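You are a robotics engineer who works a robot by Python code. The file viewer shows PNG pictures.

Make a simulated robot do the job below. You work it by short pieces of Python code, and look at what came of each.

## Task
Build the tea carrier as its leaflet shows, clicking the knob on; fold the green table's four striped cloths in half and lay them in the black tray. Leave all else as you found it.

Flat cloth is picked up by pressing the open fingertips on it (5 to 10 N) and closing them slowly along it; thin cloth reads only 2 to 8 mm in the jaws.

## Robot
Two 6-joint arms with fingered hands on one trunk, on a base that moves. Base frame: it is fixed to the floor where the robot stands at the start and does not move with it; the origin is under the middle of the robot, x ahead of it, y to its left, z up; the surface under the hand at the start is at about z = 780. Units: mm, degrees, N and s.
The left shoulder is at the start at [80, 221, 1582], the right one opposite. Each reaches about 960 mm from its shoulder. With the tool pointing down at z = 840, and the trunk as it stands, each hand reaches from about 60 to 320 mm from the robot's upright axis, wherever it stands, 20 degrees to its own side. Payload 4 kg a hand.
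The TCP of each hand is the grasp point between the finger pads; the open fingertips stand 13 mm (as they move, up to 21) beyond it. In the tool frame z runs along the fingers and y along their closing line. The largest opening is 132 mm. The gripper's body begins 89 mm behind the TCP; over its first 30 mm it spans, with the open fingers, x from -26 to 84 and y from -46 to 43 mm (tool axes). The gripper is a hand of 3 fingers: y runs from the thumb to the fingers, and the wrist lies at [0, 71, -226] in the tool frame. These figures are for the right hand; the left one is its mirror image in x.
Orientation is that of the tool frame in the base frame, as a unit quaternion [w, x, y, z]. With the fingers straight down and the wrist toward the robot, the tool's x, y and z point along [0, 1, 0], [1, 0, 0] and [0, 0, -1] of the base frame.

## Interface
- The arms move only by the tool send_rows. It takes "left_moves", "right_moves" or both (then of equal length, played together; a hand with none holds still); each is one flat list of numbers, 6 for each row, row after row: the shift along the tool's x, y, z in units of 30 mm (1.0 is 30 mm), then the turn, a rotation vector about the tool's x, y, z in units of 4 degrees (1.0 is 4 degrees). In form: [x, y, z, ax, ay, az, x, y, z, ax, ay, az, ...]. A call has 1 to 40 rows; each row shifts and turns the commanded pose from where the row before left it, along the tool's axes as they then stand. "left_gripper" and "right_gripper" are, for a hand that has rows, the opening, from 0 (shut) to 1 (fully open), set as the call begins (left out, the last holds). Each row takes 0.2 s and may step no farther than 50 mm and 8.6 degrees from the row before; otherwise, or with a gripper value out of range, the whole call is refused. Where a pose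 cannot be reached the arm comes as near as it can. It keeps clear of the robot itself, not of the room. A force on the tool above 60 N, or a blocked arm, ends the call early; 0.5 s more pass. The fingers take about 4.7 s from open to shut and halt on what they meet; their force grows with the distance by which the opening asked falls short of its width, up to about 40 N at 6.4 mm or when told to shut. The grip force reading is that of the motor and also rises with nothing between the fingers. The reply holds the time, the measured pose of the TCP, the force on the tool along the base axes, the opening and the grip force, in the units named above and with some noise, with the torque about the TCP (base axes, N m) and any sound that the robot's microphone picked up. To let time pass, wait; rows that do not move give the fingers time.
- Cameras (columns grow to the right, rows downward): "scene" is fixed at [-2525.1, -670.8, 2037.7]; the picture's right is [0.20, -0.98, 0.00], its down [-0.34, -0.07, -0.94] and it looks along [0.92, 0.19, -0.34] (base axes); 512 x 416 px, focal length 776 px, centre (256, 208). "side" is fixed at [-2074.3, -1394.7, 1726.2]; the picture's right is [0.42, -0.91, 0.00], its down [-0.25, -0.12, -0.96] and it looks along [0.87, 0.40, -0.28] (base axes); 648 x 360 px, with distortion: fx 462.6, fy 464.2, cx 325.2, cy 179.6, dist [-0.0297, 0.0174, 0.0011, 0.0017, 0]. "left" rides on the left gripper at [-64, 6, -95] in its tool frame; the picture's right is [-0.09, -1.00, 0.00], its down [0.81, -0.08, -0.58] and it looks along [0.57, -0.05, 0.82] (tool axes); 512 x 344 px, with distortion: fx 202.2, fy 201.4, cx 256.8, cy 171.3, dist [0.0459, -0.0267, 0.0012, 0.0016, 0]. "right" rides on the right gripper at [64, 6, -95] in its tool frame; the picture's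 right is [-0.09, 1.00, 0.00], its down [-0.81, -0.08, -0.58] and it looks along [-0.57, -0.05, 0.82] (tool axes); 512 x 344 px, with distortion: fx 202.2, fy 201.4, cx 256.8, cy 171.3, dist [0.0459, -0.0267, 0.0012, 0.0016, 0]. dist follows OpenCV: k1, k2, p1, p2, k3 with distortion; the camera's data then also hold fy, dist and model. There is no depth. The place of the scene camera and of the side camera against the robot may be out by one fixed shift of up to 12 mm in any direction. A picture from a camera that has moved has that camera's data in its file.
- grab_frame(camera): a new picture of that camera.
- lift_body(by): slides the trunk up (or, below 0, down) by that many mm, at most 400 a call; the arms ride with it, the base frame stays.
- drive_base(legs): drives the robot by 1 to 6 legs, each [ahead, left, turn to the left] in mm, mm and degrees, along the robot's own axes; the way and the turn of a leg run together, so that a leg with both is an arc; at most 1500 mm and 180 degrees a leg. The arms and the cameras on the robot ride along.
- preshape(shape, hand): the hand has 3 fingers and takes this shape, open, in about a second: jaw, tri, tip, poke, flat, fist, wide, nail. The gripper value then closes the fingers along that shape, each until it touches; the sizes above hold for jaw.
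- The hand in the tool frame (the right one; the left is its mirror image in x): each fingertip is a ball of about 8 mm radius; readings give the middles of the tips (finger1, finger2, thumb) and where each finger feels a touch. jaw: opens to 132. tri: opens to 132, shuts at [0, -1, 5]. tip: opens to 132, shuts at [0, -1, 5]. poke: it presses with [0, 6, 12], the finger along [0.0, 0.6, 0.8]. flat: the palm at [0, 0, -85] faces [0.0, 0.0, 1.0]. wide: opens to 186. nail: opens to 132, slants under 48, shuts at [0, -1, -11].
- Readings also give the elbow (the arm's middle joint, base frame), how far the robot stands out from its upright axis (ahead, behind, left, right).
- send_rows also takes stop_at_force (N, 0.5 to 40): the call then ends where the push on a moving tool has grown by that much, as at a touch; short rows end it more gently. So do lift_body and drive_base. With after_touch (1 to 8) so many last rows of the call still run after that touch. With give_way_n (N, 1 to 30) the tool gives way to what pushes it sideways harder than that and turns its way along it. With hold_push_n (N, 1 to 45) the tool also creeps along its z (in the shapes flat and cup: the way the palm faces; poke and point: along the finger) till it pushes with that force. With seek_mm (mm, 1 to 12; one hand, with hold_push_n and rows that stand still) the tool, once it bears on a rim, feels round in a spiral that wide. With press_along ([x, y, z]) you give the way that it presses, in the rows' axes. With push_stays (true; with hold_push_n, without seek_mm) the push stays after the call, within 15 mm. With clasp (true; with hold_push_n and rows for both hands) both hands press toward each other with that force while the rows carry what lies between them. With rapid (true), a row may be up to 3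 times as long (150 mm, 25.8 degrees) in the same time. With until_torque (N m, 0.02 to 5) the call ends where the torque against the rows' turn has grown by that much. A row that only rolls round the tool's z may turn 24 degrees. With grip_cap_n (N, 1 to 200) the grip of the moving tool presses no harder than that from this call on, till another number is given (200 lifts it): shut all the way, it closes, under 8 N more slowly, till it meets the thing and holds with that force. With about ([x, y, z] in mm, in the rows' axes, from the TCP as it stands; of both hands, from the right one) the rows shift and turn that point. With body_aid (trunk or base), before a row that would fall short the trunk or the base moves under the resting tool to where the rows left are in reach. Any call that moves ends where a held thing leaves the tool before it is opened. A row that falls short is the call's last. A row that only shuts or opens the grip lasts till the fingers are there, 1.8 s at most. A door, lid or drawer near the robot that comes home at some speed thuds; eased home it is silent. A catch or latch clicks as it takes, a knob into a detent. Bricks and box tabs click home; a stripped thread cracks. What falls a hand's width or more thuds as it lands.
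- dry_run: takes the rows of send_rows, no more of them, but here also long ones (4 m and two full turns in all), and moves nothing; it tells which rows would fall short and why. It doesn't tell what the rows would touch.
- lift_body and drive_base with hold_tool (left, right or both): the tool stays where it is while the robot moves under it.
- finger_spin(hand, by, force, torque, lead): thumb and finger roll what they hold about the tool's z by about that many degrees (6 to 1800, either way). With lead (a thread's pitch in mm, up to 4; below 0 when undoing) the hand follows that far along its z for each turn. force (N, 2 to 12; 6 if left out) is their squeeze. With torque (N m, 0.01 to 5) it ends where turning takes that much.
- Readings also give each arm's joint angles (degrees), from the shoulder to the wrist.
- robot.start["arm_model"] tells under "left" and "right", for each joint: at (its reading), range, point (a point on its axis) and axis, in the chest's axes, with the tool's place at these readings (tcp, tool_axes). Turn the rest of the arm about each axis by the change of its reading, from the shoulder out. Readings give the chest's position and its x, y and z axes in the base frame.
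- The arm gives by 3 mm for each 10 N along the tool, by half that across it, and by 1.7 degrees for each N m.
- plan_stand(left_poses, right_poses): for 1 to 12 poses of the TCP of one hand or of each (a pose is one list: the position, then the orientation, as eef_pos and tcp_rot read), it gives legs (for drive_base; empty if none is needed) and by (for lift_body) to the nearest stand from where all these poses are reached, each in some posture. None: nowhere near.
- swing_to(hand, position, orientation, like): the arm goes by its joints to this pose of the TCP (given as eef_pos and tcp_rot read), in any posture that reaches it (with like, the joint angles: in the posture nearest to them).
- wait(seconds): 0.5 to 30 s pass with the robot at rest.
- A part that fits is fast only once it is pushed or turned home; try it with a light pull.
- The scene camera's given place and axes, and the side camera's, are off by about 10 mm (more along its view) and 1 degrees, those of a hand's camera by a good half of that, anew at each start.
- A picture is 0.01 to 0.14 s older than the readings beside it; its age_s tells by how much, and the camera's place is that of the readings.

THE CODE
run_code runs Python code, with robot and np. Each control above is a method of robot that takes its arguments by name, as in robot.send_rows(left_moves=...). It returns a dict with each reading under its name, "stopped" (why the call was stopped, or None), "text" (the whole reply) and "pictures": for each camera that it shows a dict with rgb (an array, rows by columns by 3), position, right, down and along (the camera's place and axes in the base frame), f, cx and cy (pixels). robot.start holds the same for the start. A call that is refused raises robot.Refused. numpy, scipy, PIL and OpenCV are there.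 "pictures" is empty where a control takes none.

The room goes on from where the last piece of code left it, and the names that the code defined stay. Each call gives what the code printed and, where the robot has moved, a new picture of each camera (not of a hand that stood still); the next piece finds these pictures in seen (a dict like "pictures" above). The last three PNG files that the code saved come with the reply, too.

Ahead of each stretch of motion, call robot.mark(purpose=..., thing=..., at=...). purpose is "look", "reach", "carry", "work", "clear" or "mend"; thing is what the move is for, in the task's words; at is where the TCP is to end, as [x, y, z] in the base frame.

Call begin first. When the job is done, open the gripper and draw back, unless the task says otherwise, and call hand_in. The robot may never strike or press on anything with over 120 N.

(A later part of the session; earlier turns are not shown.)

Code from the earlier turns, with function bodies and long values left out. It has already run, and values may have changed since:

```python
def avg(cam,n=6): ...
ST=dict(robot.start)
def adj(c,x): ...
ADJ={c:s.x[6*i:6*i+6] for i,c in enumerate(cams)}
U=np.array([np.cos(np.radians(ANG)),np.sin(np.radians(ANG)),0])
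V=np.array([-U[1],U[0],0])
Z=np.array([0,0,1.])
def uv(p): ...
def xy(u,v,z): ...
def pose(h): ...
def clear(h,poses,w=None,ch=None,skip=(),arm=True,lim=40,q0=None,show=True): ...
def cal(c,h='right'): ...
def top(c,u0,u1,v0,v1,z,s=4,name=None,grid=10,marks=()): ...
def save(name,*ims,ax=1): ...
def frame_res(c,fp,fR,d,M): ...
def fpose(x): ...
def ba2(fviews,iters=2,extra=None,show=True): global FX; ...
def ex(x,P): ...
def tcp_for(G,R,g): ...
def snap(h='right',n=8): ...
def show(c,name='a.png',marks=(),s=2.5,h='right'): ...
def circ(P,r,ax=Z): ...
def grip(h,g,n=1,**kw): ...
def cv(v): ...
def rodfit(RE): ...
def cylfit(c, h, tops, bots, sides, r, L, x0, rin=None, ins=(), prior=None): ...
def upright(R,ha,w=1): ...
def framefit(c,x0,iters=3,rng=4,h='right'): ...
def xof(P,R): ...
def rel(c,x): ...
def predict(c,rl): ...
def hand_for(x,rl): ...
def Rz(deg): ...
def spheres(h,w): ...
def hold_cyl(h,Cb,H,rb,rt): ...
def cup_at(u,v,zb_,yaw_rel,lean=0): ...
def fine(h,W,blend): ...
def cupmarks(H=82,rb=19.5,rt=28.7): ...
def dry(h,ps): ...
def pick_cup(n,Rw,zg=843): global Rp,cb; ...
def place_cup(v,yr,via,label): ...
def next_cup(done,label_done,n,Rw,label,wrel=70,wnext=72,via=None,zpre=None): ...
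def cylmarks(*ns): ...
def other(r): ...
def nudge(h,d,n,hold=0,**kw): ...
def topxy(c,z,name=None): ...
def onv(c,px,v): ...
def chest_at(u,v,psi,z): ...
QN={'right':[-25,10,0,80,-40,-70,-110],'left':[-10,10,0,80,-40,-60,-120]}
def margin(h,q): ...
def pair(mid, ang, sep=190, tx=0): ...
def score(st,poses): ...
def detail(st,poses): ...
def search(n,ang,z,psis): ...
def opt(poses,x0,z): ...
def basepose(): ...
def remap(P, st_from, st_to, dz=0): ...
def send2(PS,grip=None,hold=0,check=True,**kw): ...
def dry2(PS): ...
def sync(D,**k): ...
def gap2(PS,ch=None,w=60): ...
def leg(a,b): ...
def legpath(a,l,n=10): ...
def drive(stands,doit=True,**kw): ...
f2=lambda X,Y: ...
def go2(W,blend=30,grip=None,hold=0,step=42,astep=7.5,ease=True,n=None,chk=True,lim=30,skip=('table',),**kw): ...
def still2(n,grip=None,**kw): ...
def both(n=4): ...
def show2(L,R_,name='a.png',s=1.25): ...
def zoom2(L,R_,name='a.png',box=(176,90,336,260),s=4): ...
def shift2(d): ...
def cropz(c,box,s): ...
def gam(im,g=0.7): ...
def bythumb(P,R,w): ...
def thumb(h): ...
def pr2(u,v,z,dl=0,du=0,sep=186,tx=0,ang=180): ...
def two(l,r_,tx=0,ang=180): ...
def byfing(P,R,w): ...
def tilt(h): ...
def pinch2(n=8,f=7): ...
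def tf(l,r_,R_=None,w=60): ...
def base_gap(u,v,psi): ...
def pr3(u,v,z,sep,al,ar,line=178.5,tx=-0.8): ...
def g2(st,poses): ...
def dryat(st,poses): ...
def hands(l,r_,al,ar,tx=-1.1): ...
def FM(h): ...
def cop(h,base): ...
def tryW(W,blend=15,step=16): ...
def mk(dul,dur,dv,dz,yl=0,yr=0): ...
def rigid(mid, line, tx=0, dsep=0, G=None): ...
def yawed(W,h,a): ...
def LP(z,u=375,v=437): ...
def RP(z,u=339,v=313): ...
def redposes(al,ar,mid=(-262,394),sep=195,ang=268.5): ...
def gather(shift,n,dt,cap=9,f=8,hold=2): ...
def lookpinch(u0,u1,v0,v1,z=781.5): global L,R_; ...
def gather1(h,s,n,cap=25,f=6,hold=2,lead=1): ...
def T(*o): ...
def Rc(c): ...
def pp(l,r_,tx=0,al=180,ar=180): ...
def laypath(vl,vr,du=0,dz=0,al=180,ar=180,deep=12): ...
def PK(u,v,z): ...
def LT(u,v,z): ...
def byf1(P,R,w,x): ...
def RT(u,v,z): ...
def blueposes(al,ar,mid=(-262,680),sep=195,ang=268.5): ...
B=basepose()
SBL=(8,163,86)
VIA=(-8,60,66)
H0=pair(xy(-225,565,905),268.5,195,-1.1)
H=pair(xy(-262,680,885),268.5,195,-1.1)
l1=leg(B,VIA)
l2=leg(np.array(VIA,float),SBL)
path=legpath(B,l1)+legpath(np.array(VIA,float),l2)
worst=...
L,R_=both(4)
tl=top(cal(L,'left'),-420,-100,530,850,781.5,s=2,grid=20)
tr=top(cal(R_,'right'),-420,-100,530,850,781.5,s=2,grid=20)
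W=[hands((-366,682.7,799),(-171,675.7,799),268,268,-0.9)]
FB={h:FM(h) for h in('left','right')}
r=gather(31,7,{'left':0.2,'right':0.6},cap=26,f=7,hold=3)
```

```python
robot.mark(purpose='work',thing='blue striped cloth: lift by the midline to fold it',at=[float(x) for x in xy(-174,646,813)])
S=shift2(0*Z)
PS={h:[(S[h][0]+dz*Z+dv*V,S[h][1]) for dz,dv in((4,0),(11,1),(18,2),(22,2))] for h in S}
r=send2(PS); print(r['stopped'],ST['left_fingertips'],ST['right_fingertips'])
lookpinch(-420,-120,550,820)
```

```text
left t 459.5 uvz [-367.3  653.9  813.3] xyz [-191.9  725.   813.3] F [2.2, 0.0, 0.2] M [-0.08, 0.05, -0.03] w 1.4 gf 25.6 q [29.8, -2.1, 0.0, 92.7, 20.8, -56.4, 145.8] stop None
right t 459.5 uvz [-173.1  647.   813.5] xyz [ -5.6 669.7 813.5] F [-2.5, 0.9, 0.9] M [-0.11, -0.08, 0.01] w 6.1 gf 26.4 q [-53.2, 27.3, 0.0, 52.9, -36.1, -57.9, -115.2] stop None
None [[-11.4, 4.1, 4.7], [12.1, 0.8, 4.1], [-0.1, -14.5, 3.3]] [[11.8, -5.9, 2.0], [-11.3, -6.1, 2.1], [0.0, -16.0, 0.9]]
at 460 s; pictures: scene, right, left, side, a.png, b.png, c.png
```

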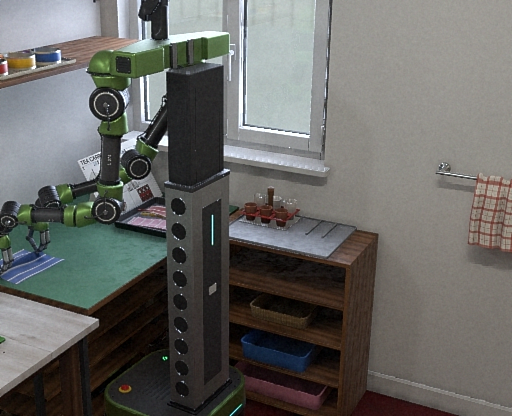

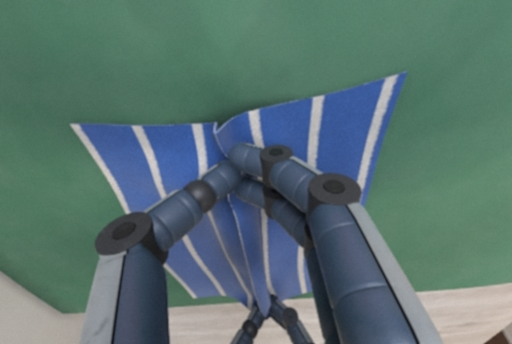

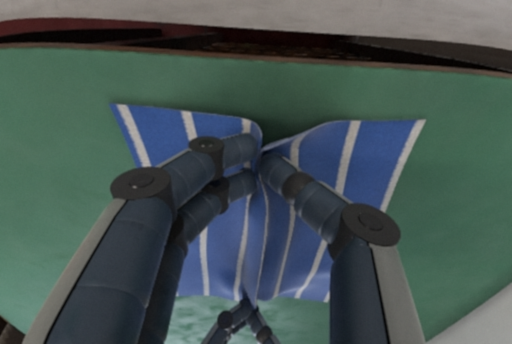

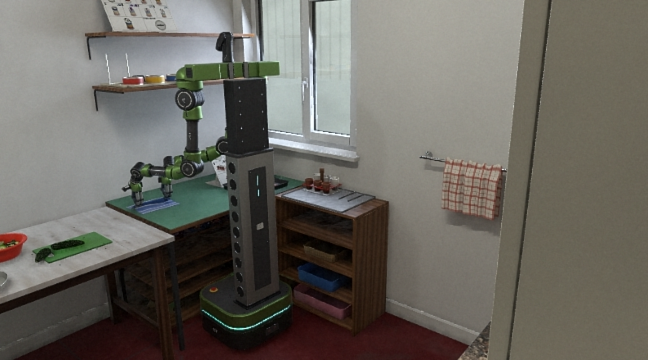

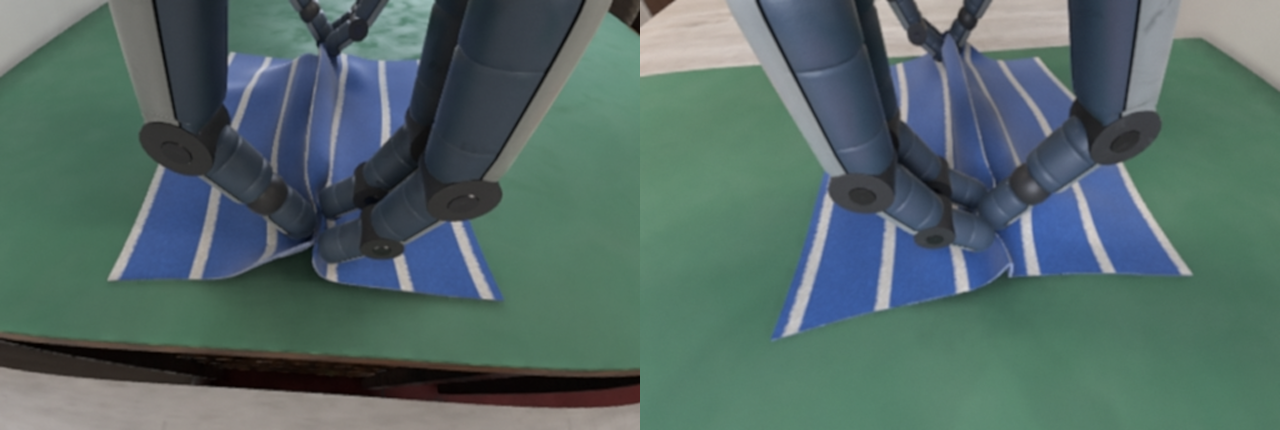

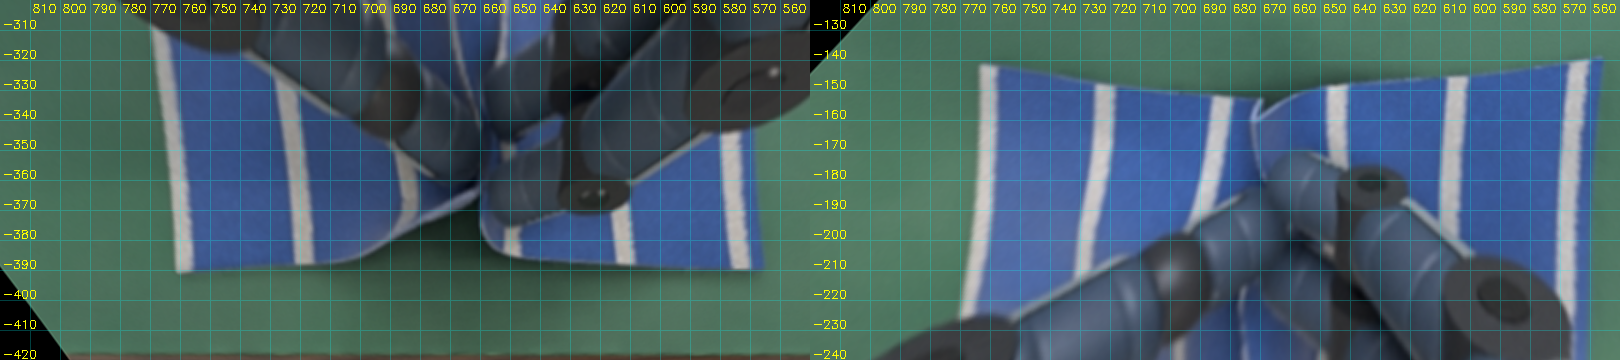

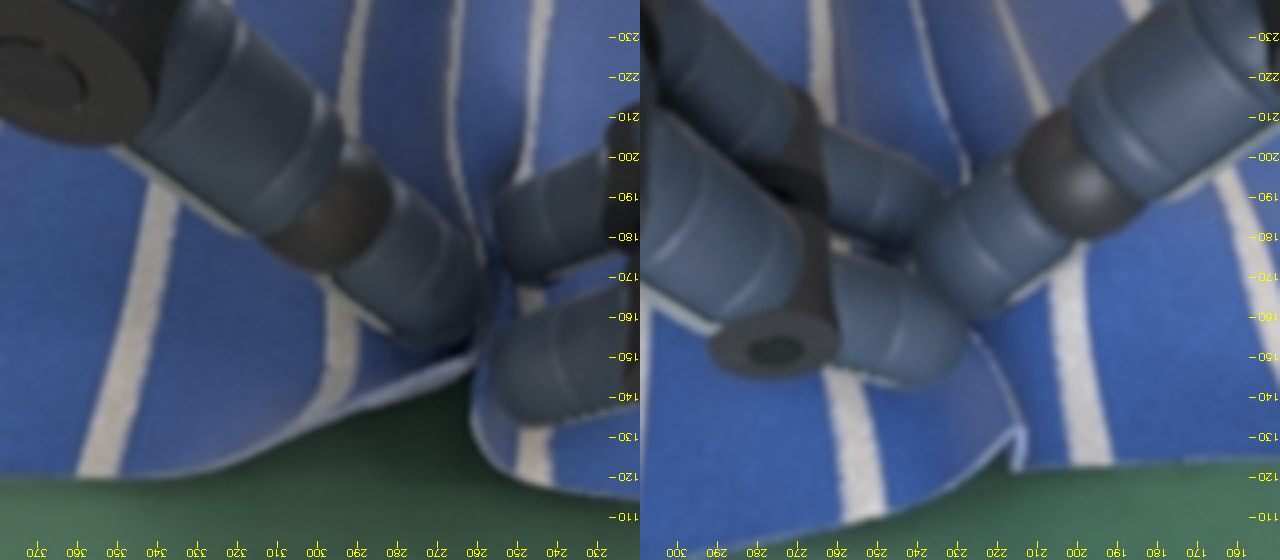

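```python
S=shift2(0*Z)
du={'left':0.8,'right':-0.8}
PS={h:[(S[h][0]+dz*Z+dv*V+du[h]*U,S[h][1]) for dz,dv in((5,0),(14,0),(24,0),(32,0),(36,0))] for h in S}
r=send2(PS); print(r['stopped'],ST['left_fingertips'],ST['right_fingertips'])
lookpinch(-420,-120,550,820)
```

```text
left t 461.0 uvz [-366.7  653.4  849.4] xyz [-191.4  724.4  849.4] F [2.3, -0.3, -0.4] M [0.02, 0.17, 0.0] w 1.4 gf 26.1 q [29.8, -2.5, 0.0, 99.1, 19.5, -62.0, 148.3] stop None
right t 461.0 uvz [-173.8  646.5  849.3] xyz [ -6.4 669.4 849.3] F [-1.6, 0.7, 1.0] M [-0.09, -0.01, 0.01] w 6.1 gf 26.6 q [-53.2, 25.7, 0.0, 61.6, -33.9, -63.8, -119.8] stop None
None [[-11.4, 4.1, 4.7], [12.1, 0.8, 4.1], [-0.1, -14.5, 3.3]] [[11.8, -5.9, 2.0], [-11.3, -6.1, 2.1], [0.0, -16.0, 0.9]]
at 461 s; pictures: scene, right, left, side, a.png, b.png, c.png
```

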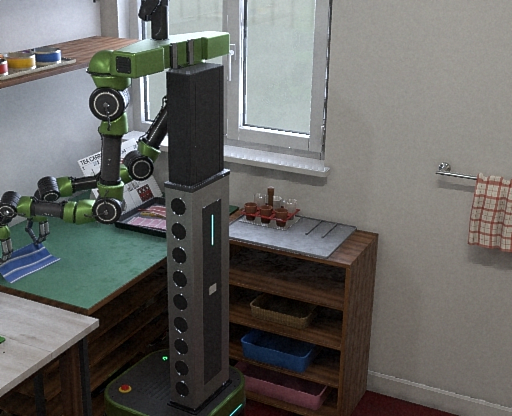

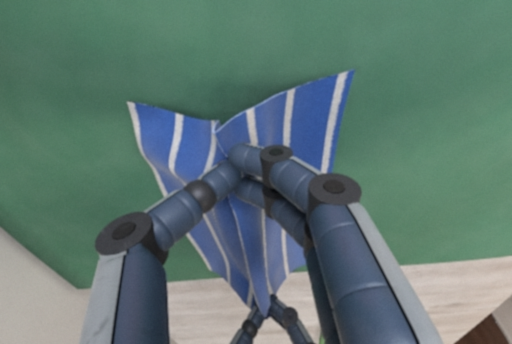

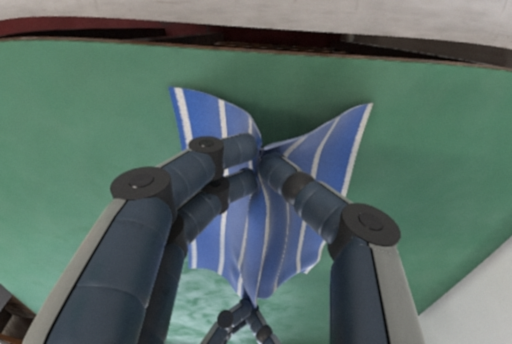

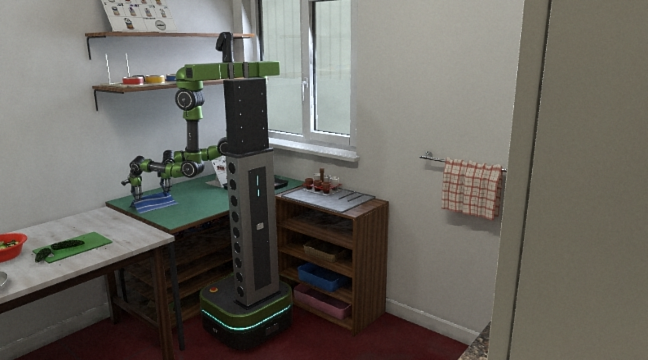

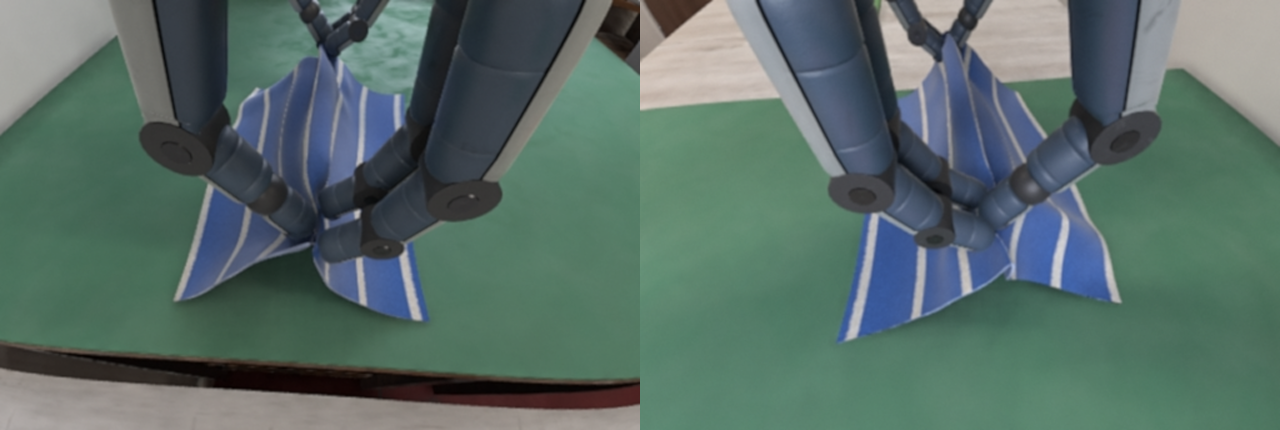

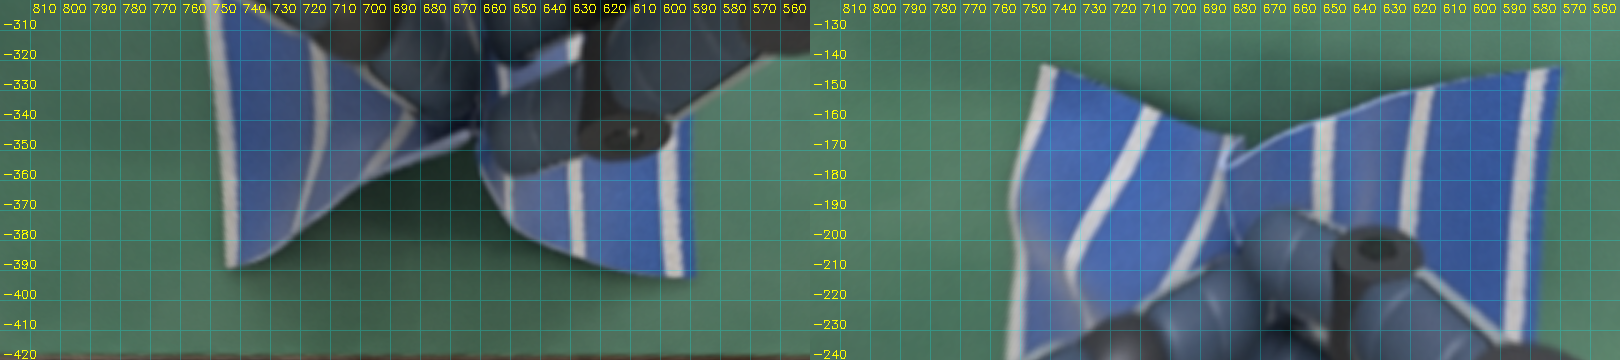

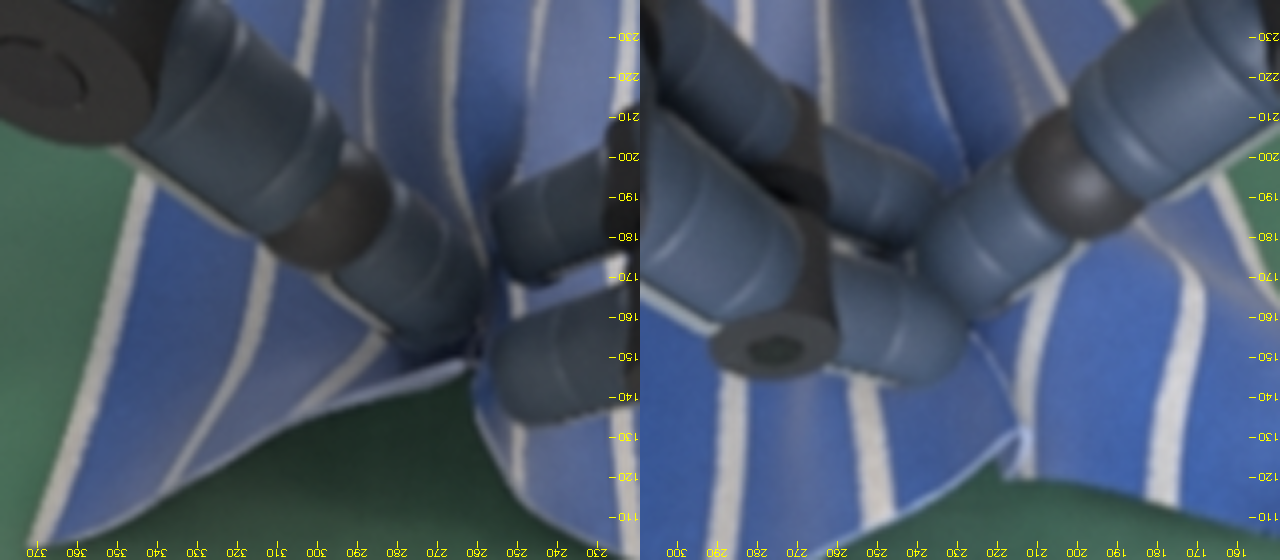

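```python
G0={h:pose(h) for h in('left','right')}
m0=(G0['left'][0]+G0['right'][0])/2; d=G0['left'][0]-G0['right'][0]; a0=np.degrees(np.arctan2(d@V,d@U))+90; print(uv(m0),a0,np.linalg.norm(d))
W=[rigid(m0+80*Z,a0,0.4,-1.5),rigid(xy(-232,575,965),a0,0.6,-1.5)]
print(tryW(W,blend=35))
robot.mark(purpose='carry',thing='blue striped cloth to the black tray',at=[float(x) for x in xy(258,345,815)])
r=go2(W,blend=35,step=20,hold=3); print(ST['left_fingertips'],ST['right_fingertips'])
L,R_=both(4); show2(L,R_,'a.png')
picS=avg('scene',6); picD=avg('side',6)
a=cropz(picS,(5,205,95,280),8); b=cropz(picD,(130,165,200,215),12); n=min(len(a),len(b)); save('b.png',a[:n],b[:n])
save('c.png',cropz(L,(210,60,310,160),6),cropz(R_,(190,60,290,160),6))
```

```text
[-270.2  649.9  849.3] 267.9429286243634 193.0026165625741
(86, 'ok')
n 10 ikerr 0.0 {} ('qmin', array([ 29., -12., 100.,  17., -79., 149.]), 'qmax', array([ 29.,  -2., 128.,  19., -63., 155.]))
n 10 ikerr 0.0 {} ('qmin', array([ -57.,   14.,   63.,  -33.,  -86., -130.]), 'qmax', array([ -53.,   26.,   98.,  -31.,  -65., -121.]))
left t 463.8 uvz [-328.2  578.6  964.9] xyz [-172.9  642.4  964.9] F [1.5, 0.6, -0.3] M [-0.13, 0.11, 0.0] w 1.4 gf 26.6 q [29.6, -12.6, 0.0, 128.3, 17.6, -79.7, 154.7] stop None
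right t 463.8 uvz [-136.1  572.7  965.4] xyz [ 11.6 588.5 965.4] F [-1.6, 1.1, 0.5] M [-0.17, -0.08, -0.01] w 6.1 gf 26.4 q [-57.2, 14.2, 0.0, 98.0, -32.1, -86.6, -130.1] stop None
[[-11.4, 4.1, 4.7], [12.1, 0.8, 4.1], [-0.1, -14.5, 3.3]] [[11.8, -5.9, 2.0], [-11.3, -6.1, 2.1], [0.0, -16.0, 0.9]]
at 464 s; pictures: scene, right, left, side, a.png, b.png, c.png
```

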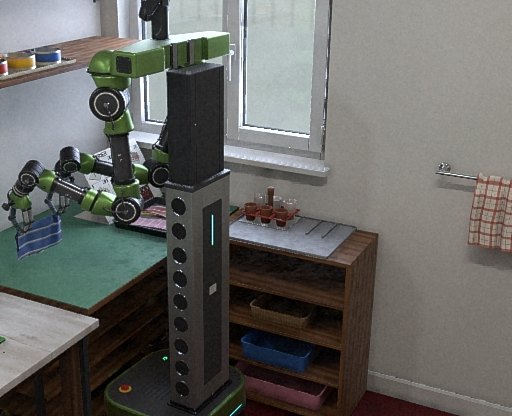

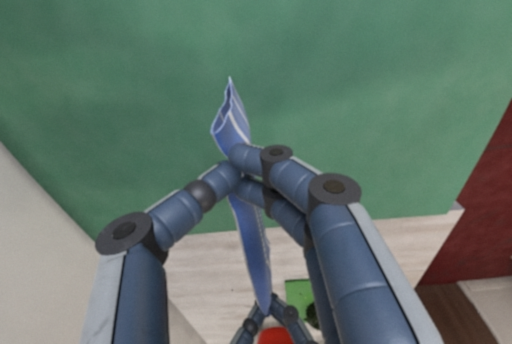

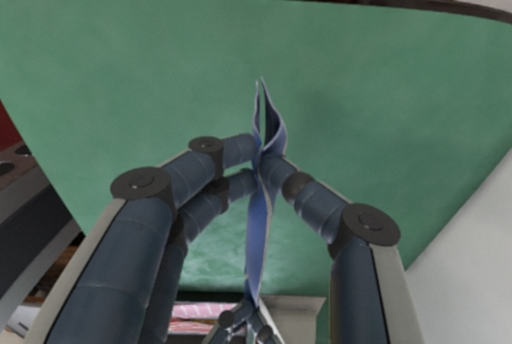

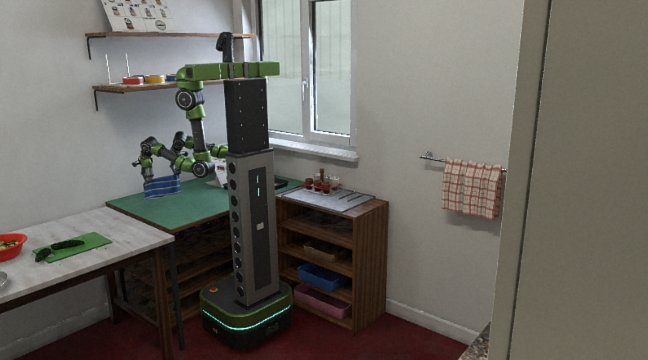

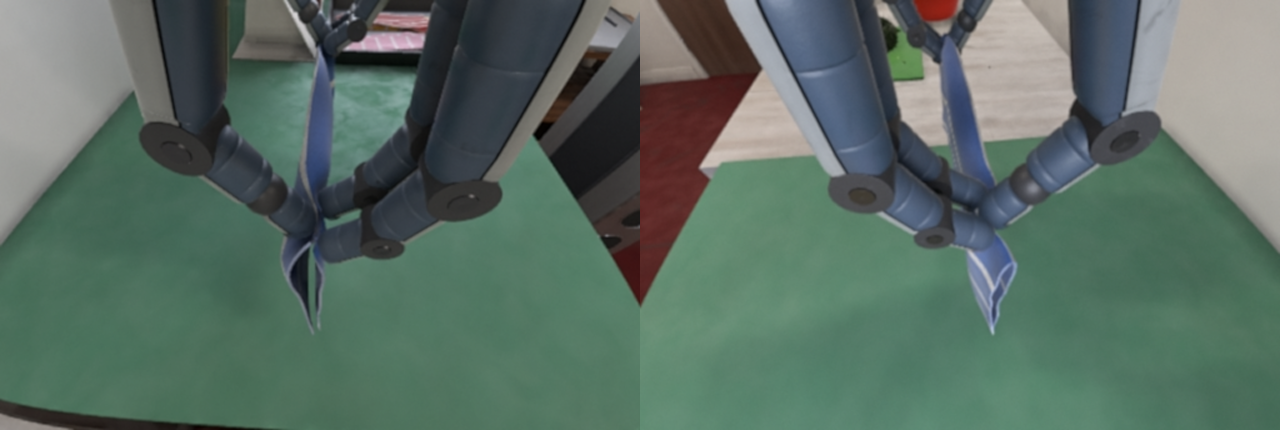

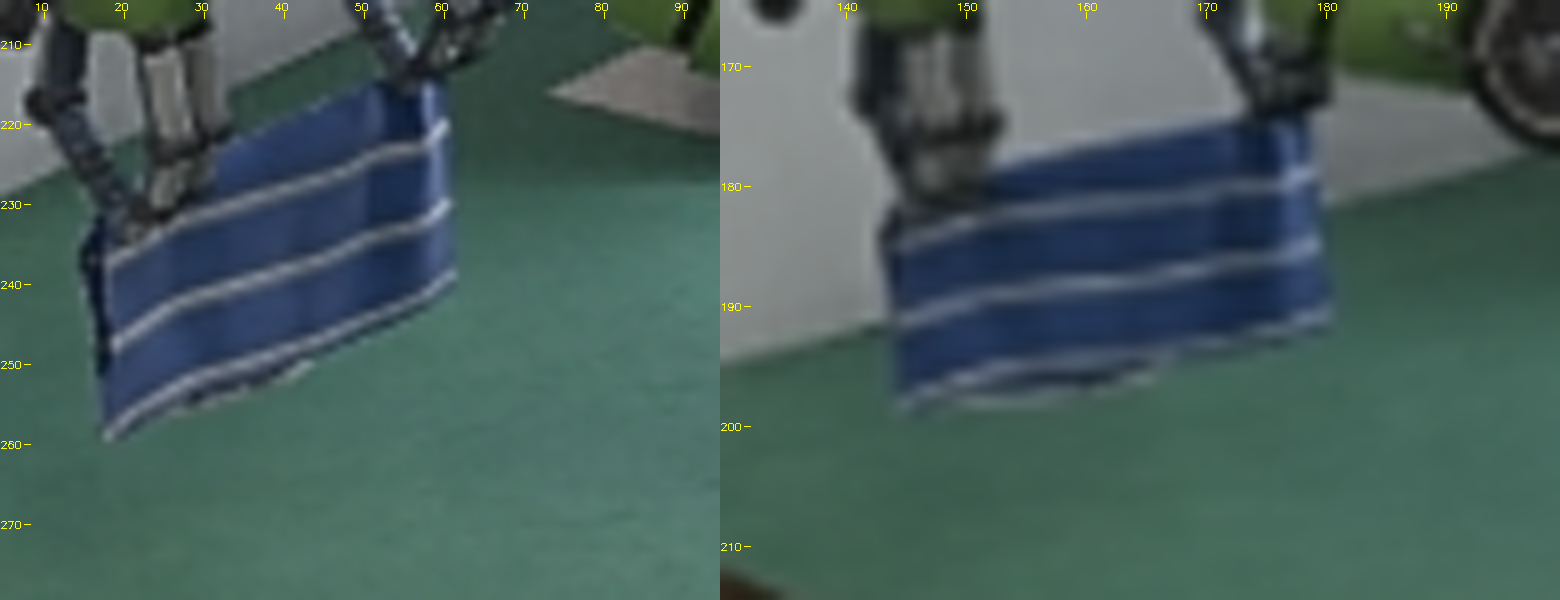

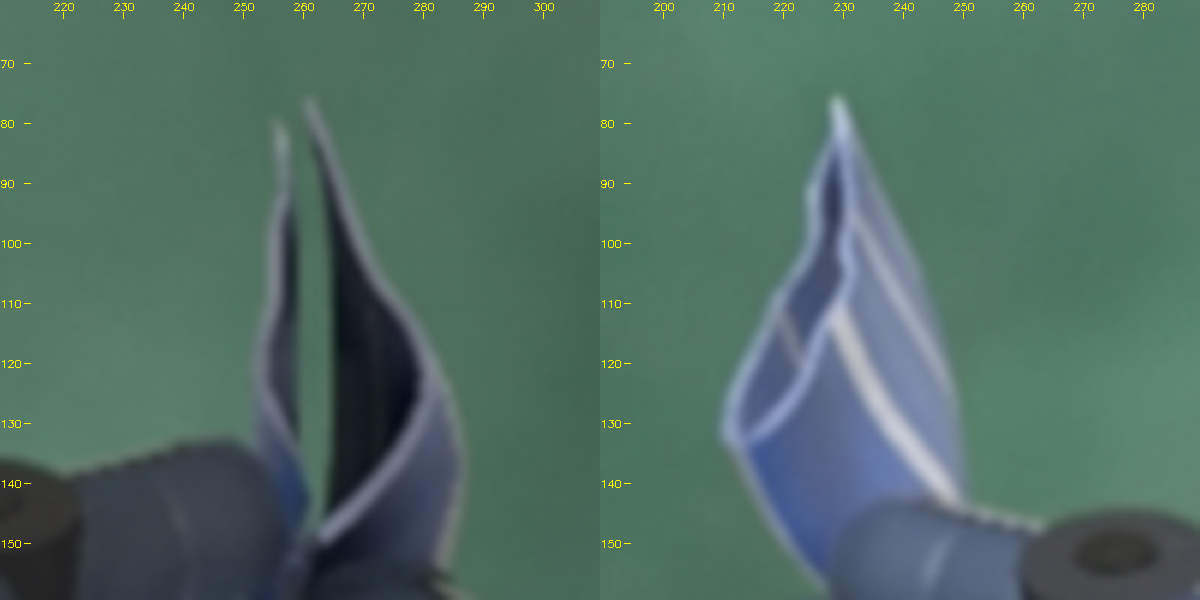

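```python
camS=adj(picS,ADJ['scene']); camL=cal(L,'left'); camR=cal(R_,'right')
print('left',T((camS,18,259.5),(camL,256,79.5)),'right',T((camS,61,240),(camR,229,76)))
OFF={'left':np.array([0,-6,6.]),'right':np.array([0,-11,6.])}
print({h:uv(pose(h)[0]+pose(h)[1]@OFF[h]) for h in OFF})
def layB(vl=537,vr=345.5,du=0):
    K=[(392,943,0),(363,913,2),(334,895,4),(310,875,6),(277,850,7),(252,820,7)]
    return [pp((u+du,vl,z),(u+du,vr,z),tx,180,180) for u,z,tx in K]
LB=layB()
for x in([-80,10,45],[-60,30,45],[-40,50,45],[-40,60,50],[-60,60,45],[-20,40,45],[-80,60,42]):
    st=(*x,1452); print(x,round(score(st,LB),1),'gap',round(base_gap(*x)),'g2',g2(st,LB),dryat(st,LB))
for h in OFF:
    for w_ in(5,26): print(h,w_,clear(h,[LB[-1][h]],w=w_,arm=False,lim=30,skip=('table',),show=False)[0])
```

```text
left (array([-356.9,  581.2,  859.4]), array([2., 2.])) right (array([-106.9,  595.4,  837.8]), array([0.1, 0.1]))
{'left': array([-328. ,  584.6,  958.9]), 'right': array([-135.8,  583.7,  959.5])}
[-80, 10, 45] 24.3 gap 122 g2 55 ok
[-60, 30, 45] 22.4 gap 102 g2 55 ok
[-40, 50, 45] 20.6 gap 82 g2 55 ok
[-40, 60, 50] 20.0 gap 83 g2 58 ok
[-60, 60, 45] 22.2 gap 97 g2 61 ok
[-20, 40, 45] 19.0 gap 62 g2 49 ok
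[-80, 60, 42] 22.1 gap 91 g2 63 ok
left 5 {'rimN': (10, 'f', 0)}
left 26 {'rimN': (1, 'ftip', 0)}
right 5 {'rimN': (6, 'ftip', 0)}
right 26 {'rimN': (-3, 'ftip', 0)}
at 464 s; pictures: scene, side
```

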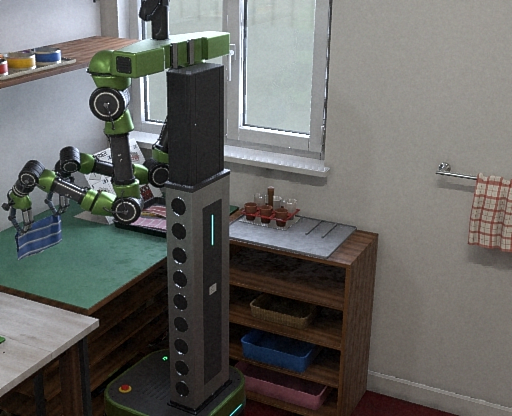

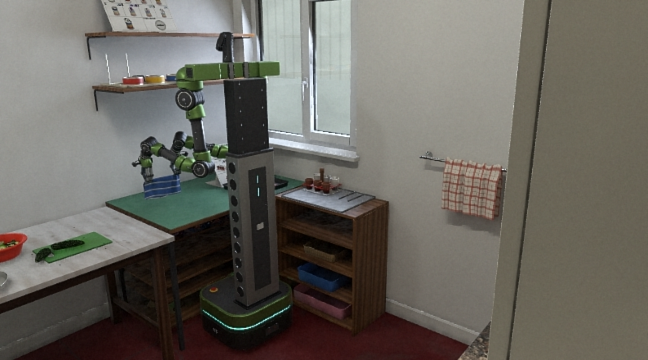

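```python
def layB(vl=536,vr=345.5,du=0,deep=15):
    K=[(394,943,0,0),(365,913,2,0),(336,895,4,.17),(312,875,6,.35),(281,851,7,.7),(258,826,7,1)]
    return [pp((u+du+deep*s*0.9,vl,z-deep*np.sqrt(1-s*s)-4*s),(u+du,vr,z),tx,180,180) for u,z,tx,s in K]
LB=layB()
for h in OFF: print(h,clear(h,[LB[-1][h]],w=20,arm=False,lim=30,skip=('table',),show=False)[0])
SB=(-50,50,46); st=(*SB,1452); print(round(score(st,LB),1),g2(st,LB),dryat(st,LB))
B=basepose(); l1=leg(B,SB); path=legpath(B,l1); print([round(base_gap(*s)) for s in path])
worst=99
for h in OFF:
    for s in path:
        b,e=clear(h,[remap(pose(h),B,s)],ch=chest_at(*s,1452),lim=60,skip=('table',),show=False)
        if b: print(h,np.round(s),b); worst=min(worst,min(x[0] for x in b.values()))
assert worst>30
drive([SB])
W=[pp((205,536,945),(265,355,957),0,198,198),LB[0]]
print(tryW(W,blend=60,step=30))
r=go2(W,blend=60,step=28,hold=3,lim=40)
L,R_=both(4); show2(L,R_,'a.png')
tl=top(cal(L,'left'),200,560,270,620,792,s=1.8,grid=20); tr=top(cal(R_,'right'),200,560,270,620,792,s=1.8,grid=20); save('b.png',tl,tr)
```

```text
left {'rimN': (19, 'f', 0)}
right {'rimN': (8, 'ftip', 0)}
21.5 52 ok
[47, 51, 54, 59, 65, 68, 72, 77, 84, 92]
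legs [[-123.8, 9.4, -40.0]] base gap 47
n 10 ikerr 0 {} 
n 10 ikerr 0 {} 
base [-51.3  49.5  46.4] ['stops so far: 1']
left t 466.5 uvz [-39.1 590.6 964.6] xyz [110.  581.6 964.6] F [1.0, -1.0, 0.2] M [-0.01, 0.03, 0.0] w 1.7 gf 25.9 q [29.6, -12.5, 0.0, 128.2, 17.6, -79.7, 154.7] stop None
right t 466.5 uvz [104.6 463.4 964.9] xyz [217.3 422.4 964.9] F [-0.6, 1.5, 0.9] M [-0.08, 0.06, 0.04] w 5.8 gf 26.1 q [-57.2, 14.2, 0.0, 97.9, -32.1, -86.5, -130.1] stop None
(81, 'ok')
n 17 ikerr 0.0 {} ('qmin', array([-17., -12.,  74.,  14., -79., 148.]), 'qmax', array([ 27.,  27., 127.,  20., -66., 160.]))
n 17 ikerr 0.0 {} ('qmin', array([ -56.,    2.,   99.,  -37.,  -95., -130.]), 'qmax', array([ -22.,   13.,  113.,  -32.,  -87., -120.]))
left t 471.9 uvz [387.7 535.7 934. ] xyz [509.5 421.6 934. ] F [0.5, -1.9, 0.3] M [0.04, 0.15, 0.0] w 1.4 gf 25.9 q [-16.5, 26.1, 0.0, 75.1, 20.4, -66.7, 147.6] stop None
right t 471.9 uvz [382.6 344.7 948.6] xyz [456.7 237.9 948.6] F [-0.5, 2.6, 0.5] M [-0.15, -0.14, 0.04] w 5.1 gf 25.7 q [-22.9, 6.3, 0.0, 105.6, -37.0, -94.3, -119.5] stop None
at 472 s; pictures: scene, right, left, side, a.png, b.png
```

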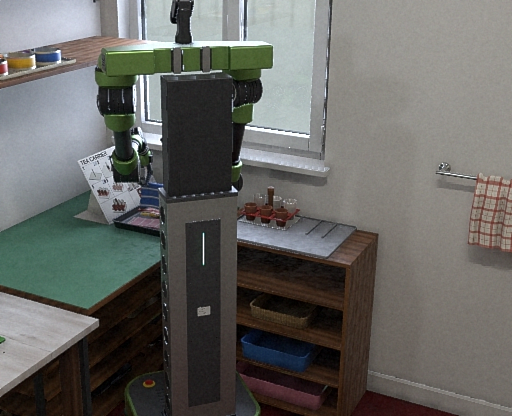

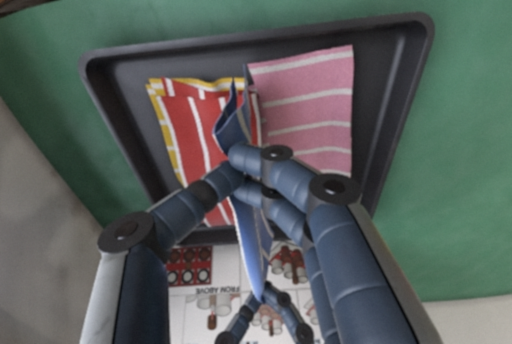

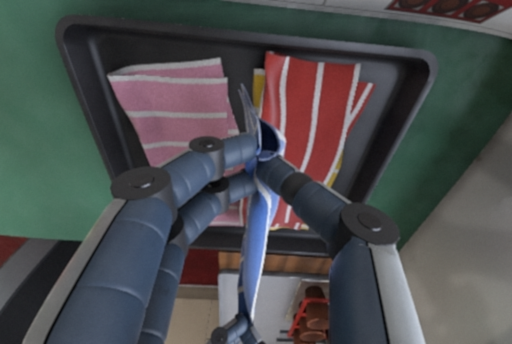

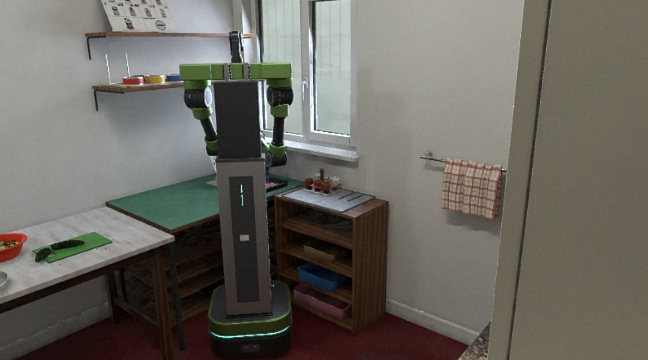

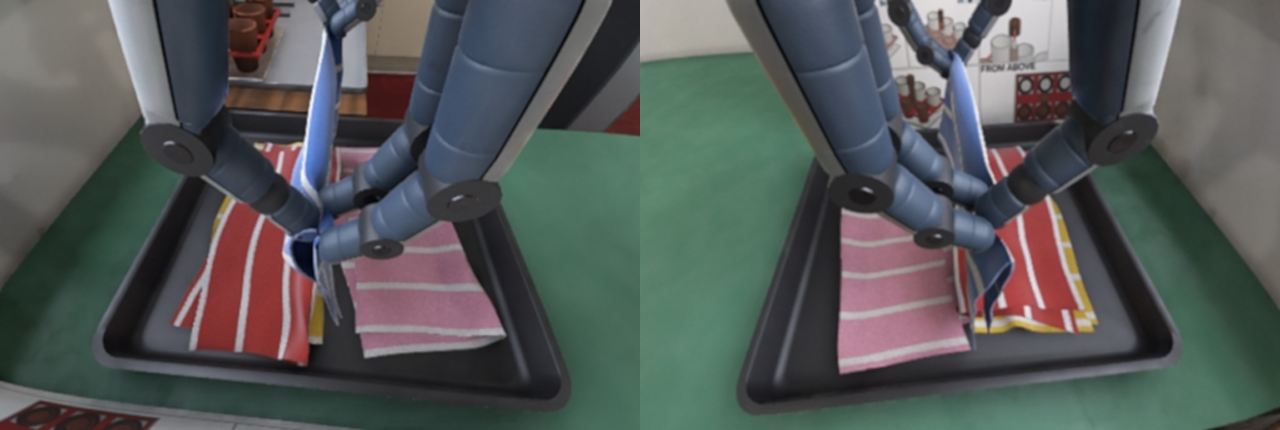

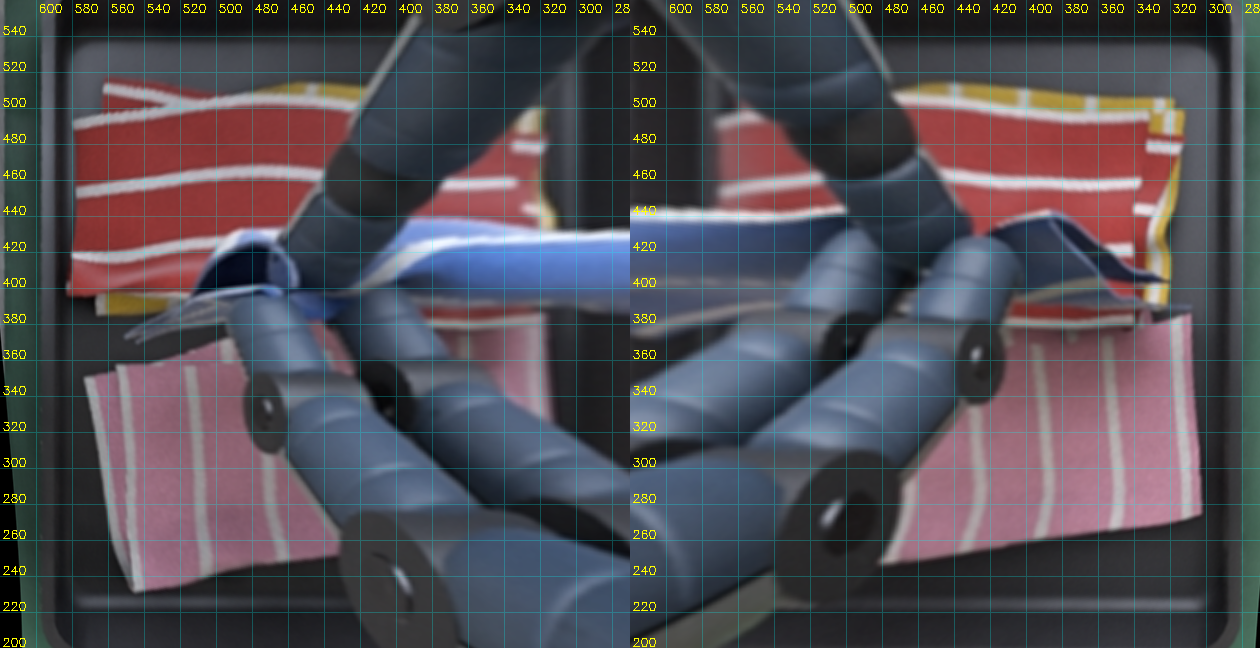

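```python
KL=[(375,896),(345,881),(319,865),(286,844),(264,823)]; KR=[(369,912),(339,894),(314,875),(282,851),(260,826)]
LB=[pp((l[0],535.5,l[1]),(r_[0],346,r_[1]),tx,180,180) for l,r_,tx in zip(KL,KR,(2,4,6,7,7))]
r=go2(LB,blend=12,step=15,lim=20,hold=1); print(r['stopped'])
L,R_=both(4); show2(L,R_,'a.png')
tl=top(cal(L,'left'),200,420,280,610,792,s=2.4,grid=20); tr=top(cal(R_,'right'),200,420,280,610,792,s=2.4,grid=20); save('b.png',tl,tr)
```

```text
n 14 ikerr 0.0 {} ('qmin', array([-16.,   6.,  74.,  21., -65., 128.]), 'qmax', array([ -6.,  26.,  85.,  35., -56., 147.]))
n 14 ikerr 0.0 {'rimN': (16, 'f', 13)} ('qmin', array([ -46.,    1.,   90.,  -47.,  -93., -118.]), 'qmax', array([-23.,   6., 105., -37., -91., -89.]))
left t 475.2 uvz [257.2 535.1 827.6] xyz [383.  453.7 827.6] F [0.3, -1.0, -0.2] M [0.09, 0.05, 0.02] w 1.4 gf 25.8 q [-5.5, 5.1, 0.0, 84.9, 35.2, -56.3, 128.5] stop None
right t 475.2 uvz [248.4 346.3 831.1] xyz [327.2 273.1 831.1] F [0.4, 1.3, 1.0] M [-0.08, 0.07, 0.0] w 5.1 gf 26.1 q [-46.0, 0.8, 0.0, 90.4, -47.2, -92.5, -89.3] stop None
None
at 475 s; pictures: scene, right, left, side, a.png, b.png
```

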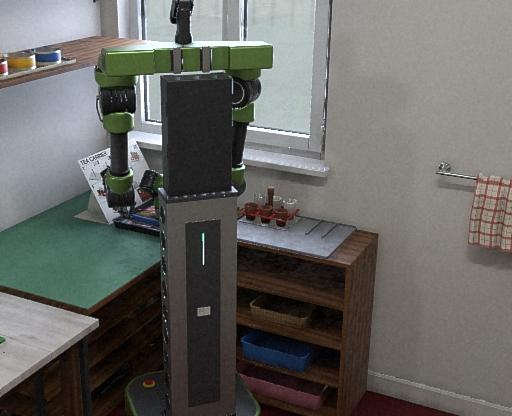

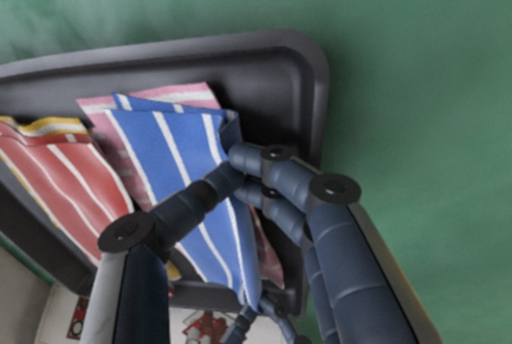

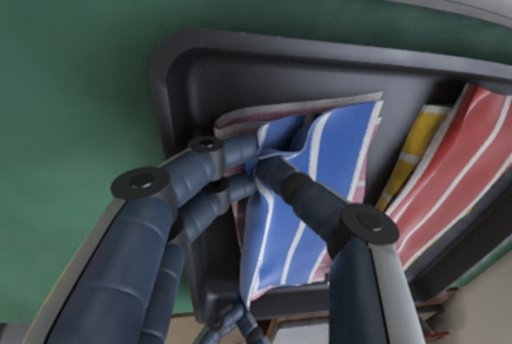

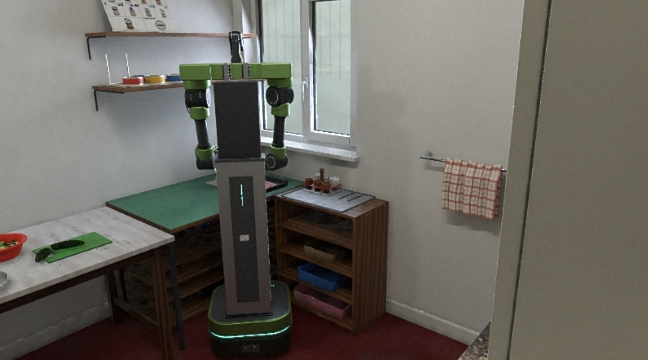

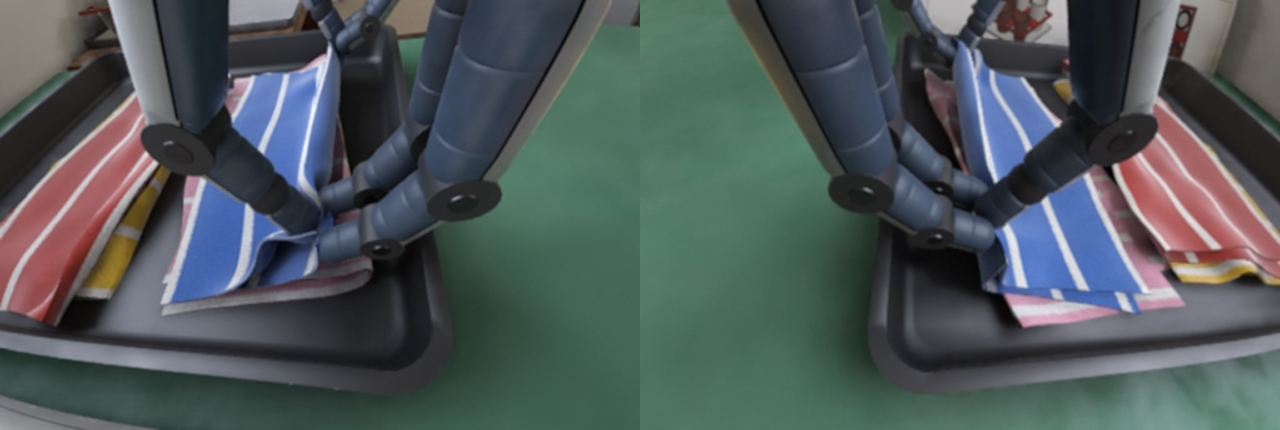

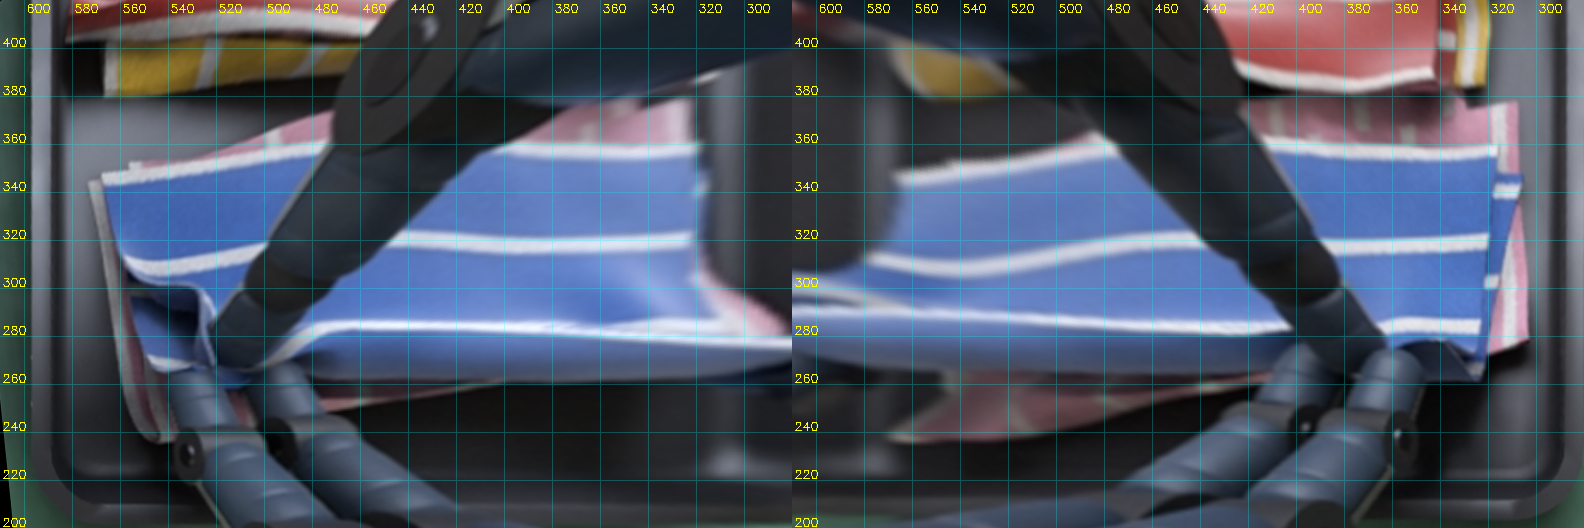

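```python
W1=pp((251,535.5,823),(242,346,827),5,180,180)
W2={h:(W1[h][0]+(-14 if h=='left' else -7)*U+(6 if h=='left' else 4)*Z,W1[h][1]) for h in W1}
for h in OFF: print(h,clear(h,[W1[h]],w=5,arm=False,lim=30,skip=('table',),show=False)[0],clear(h,[W1[h],W2[h]],w=22,arm=False,lim=30,skip=('table',),show=False)[0],clear(h,[W2[h]],w=22,arm=False,lim=30,skip=('table',),show=False)[0])
r=go2([W1],n=3,lim=20)
S={h:pose(h) for h in('left','right')}
robot.mark(purpose='clear',thing='blue striped cloth',at=[float(x) for x in W2['right'][0]])
dd={h:W2[h][0]-W1[h][0] for h in S}
PS={h:[(S[h][0]+(dd[h]@U)*t*U+(dd[h]@Z)*min(1,k*0.34+0.34)*Z,S[h][1]) for k,t in enumerate((0,0.1,0.3,0.55,0.8,1.0))] for h in S}
r=send2(PS,grip=22/132,hold=1); print(r['stopped'])
L,R_=both(4); show2(L,R_,'a.png')
tl=top(cal(L,'left'),200,420,280,610,792,s=2.4,grid=20); tr=top(cal(R_,'right'),200,420,280,610,792,s=2.4,grid=20); save('b.png',tl,tr)
```

```text
left {'rimN': (12, 'ftip', 0)} {'rimN': (5, 'ftip', 0)} {'rimN': (7, 'ftip', 0)}
right {'rimN': (6, 'ftip', 0)} {'rimN': (5, 'ftip', 0)} {'rimN': (9, 'ftip', 0)}
n 3 ikerr 0.0 {'rimN': (14, 'ftip', 2)} ('qmin', array([ -5.,   5.,  85.,  33., -58., 129.]), 'qmax', array([ -5.,   5.,  86.,  34., -57., 129.]))
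n 3 ikerr 0.0 {'rimN': (6, 'ftip', 2)} ('qmin', array([-47.,   1.,  90., -46., -94., -89.]), 'qmax', array([-46.,   1.,  91., -45., -93., -89.]))
left t 476.4 uvz [244.2 535.8 828.6] xyz [370.6 457.6 828.6] F [0.4, -1.5, -0.2] M [0.08, 0.1, 0.01] w 1.4 gf 26.2 q [-5.2, 4.3, 0.0, 86.6, 32.7, -58.2, 129.5] stop None
right t 476.4 uvz [229.8 346.2 832.1] xyz [309.2 277.6 832.1] F [0.6, 1.8, 1.3] M [-0.1, 0.07, -0.02] w 5.1 gf 26.0 q [-47.5, 0.8, 0.0, 91.3, -45.0, -94.0, -88.7] stop None
left t 478.1 uvz [230.5 535.5 834.4] xyz [357.2 460.7 834.4] F [0.6, -0.2, 0.0] M [0.06, 0.08, 0.0] w 21.4 gf 0.1 q [-3.9, 2.6, 0.0, 89.6, 33.1, -59.9, 129.0] stop None
right t 478.1 uvz [223.  345.5 835.7] xyz [302.4 278.7 835.7] F [-0.3, 0.7, 0.9] M [-0.12, 0.01, -0.04] w 22.8 gf 0.0 q [-48.5, 0.8, 0.0, 91.9, -45.0, -95.2, -88.3] stop None
None
at 478 s; pictures: scene, right, left, side, a.png, b.png
```

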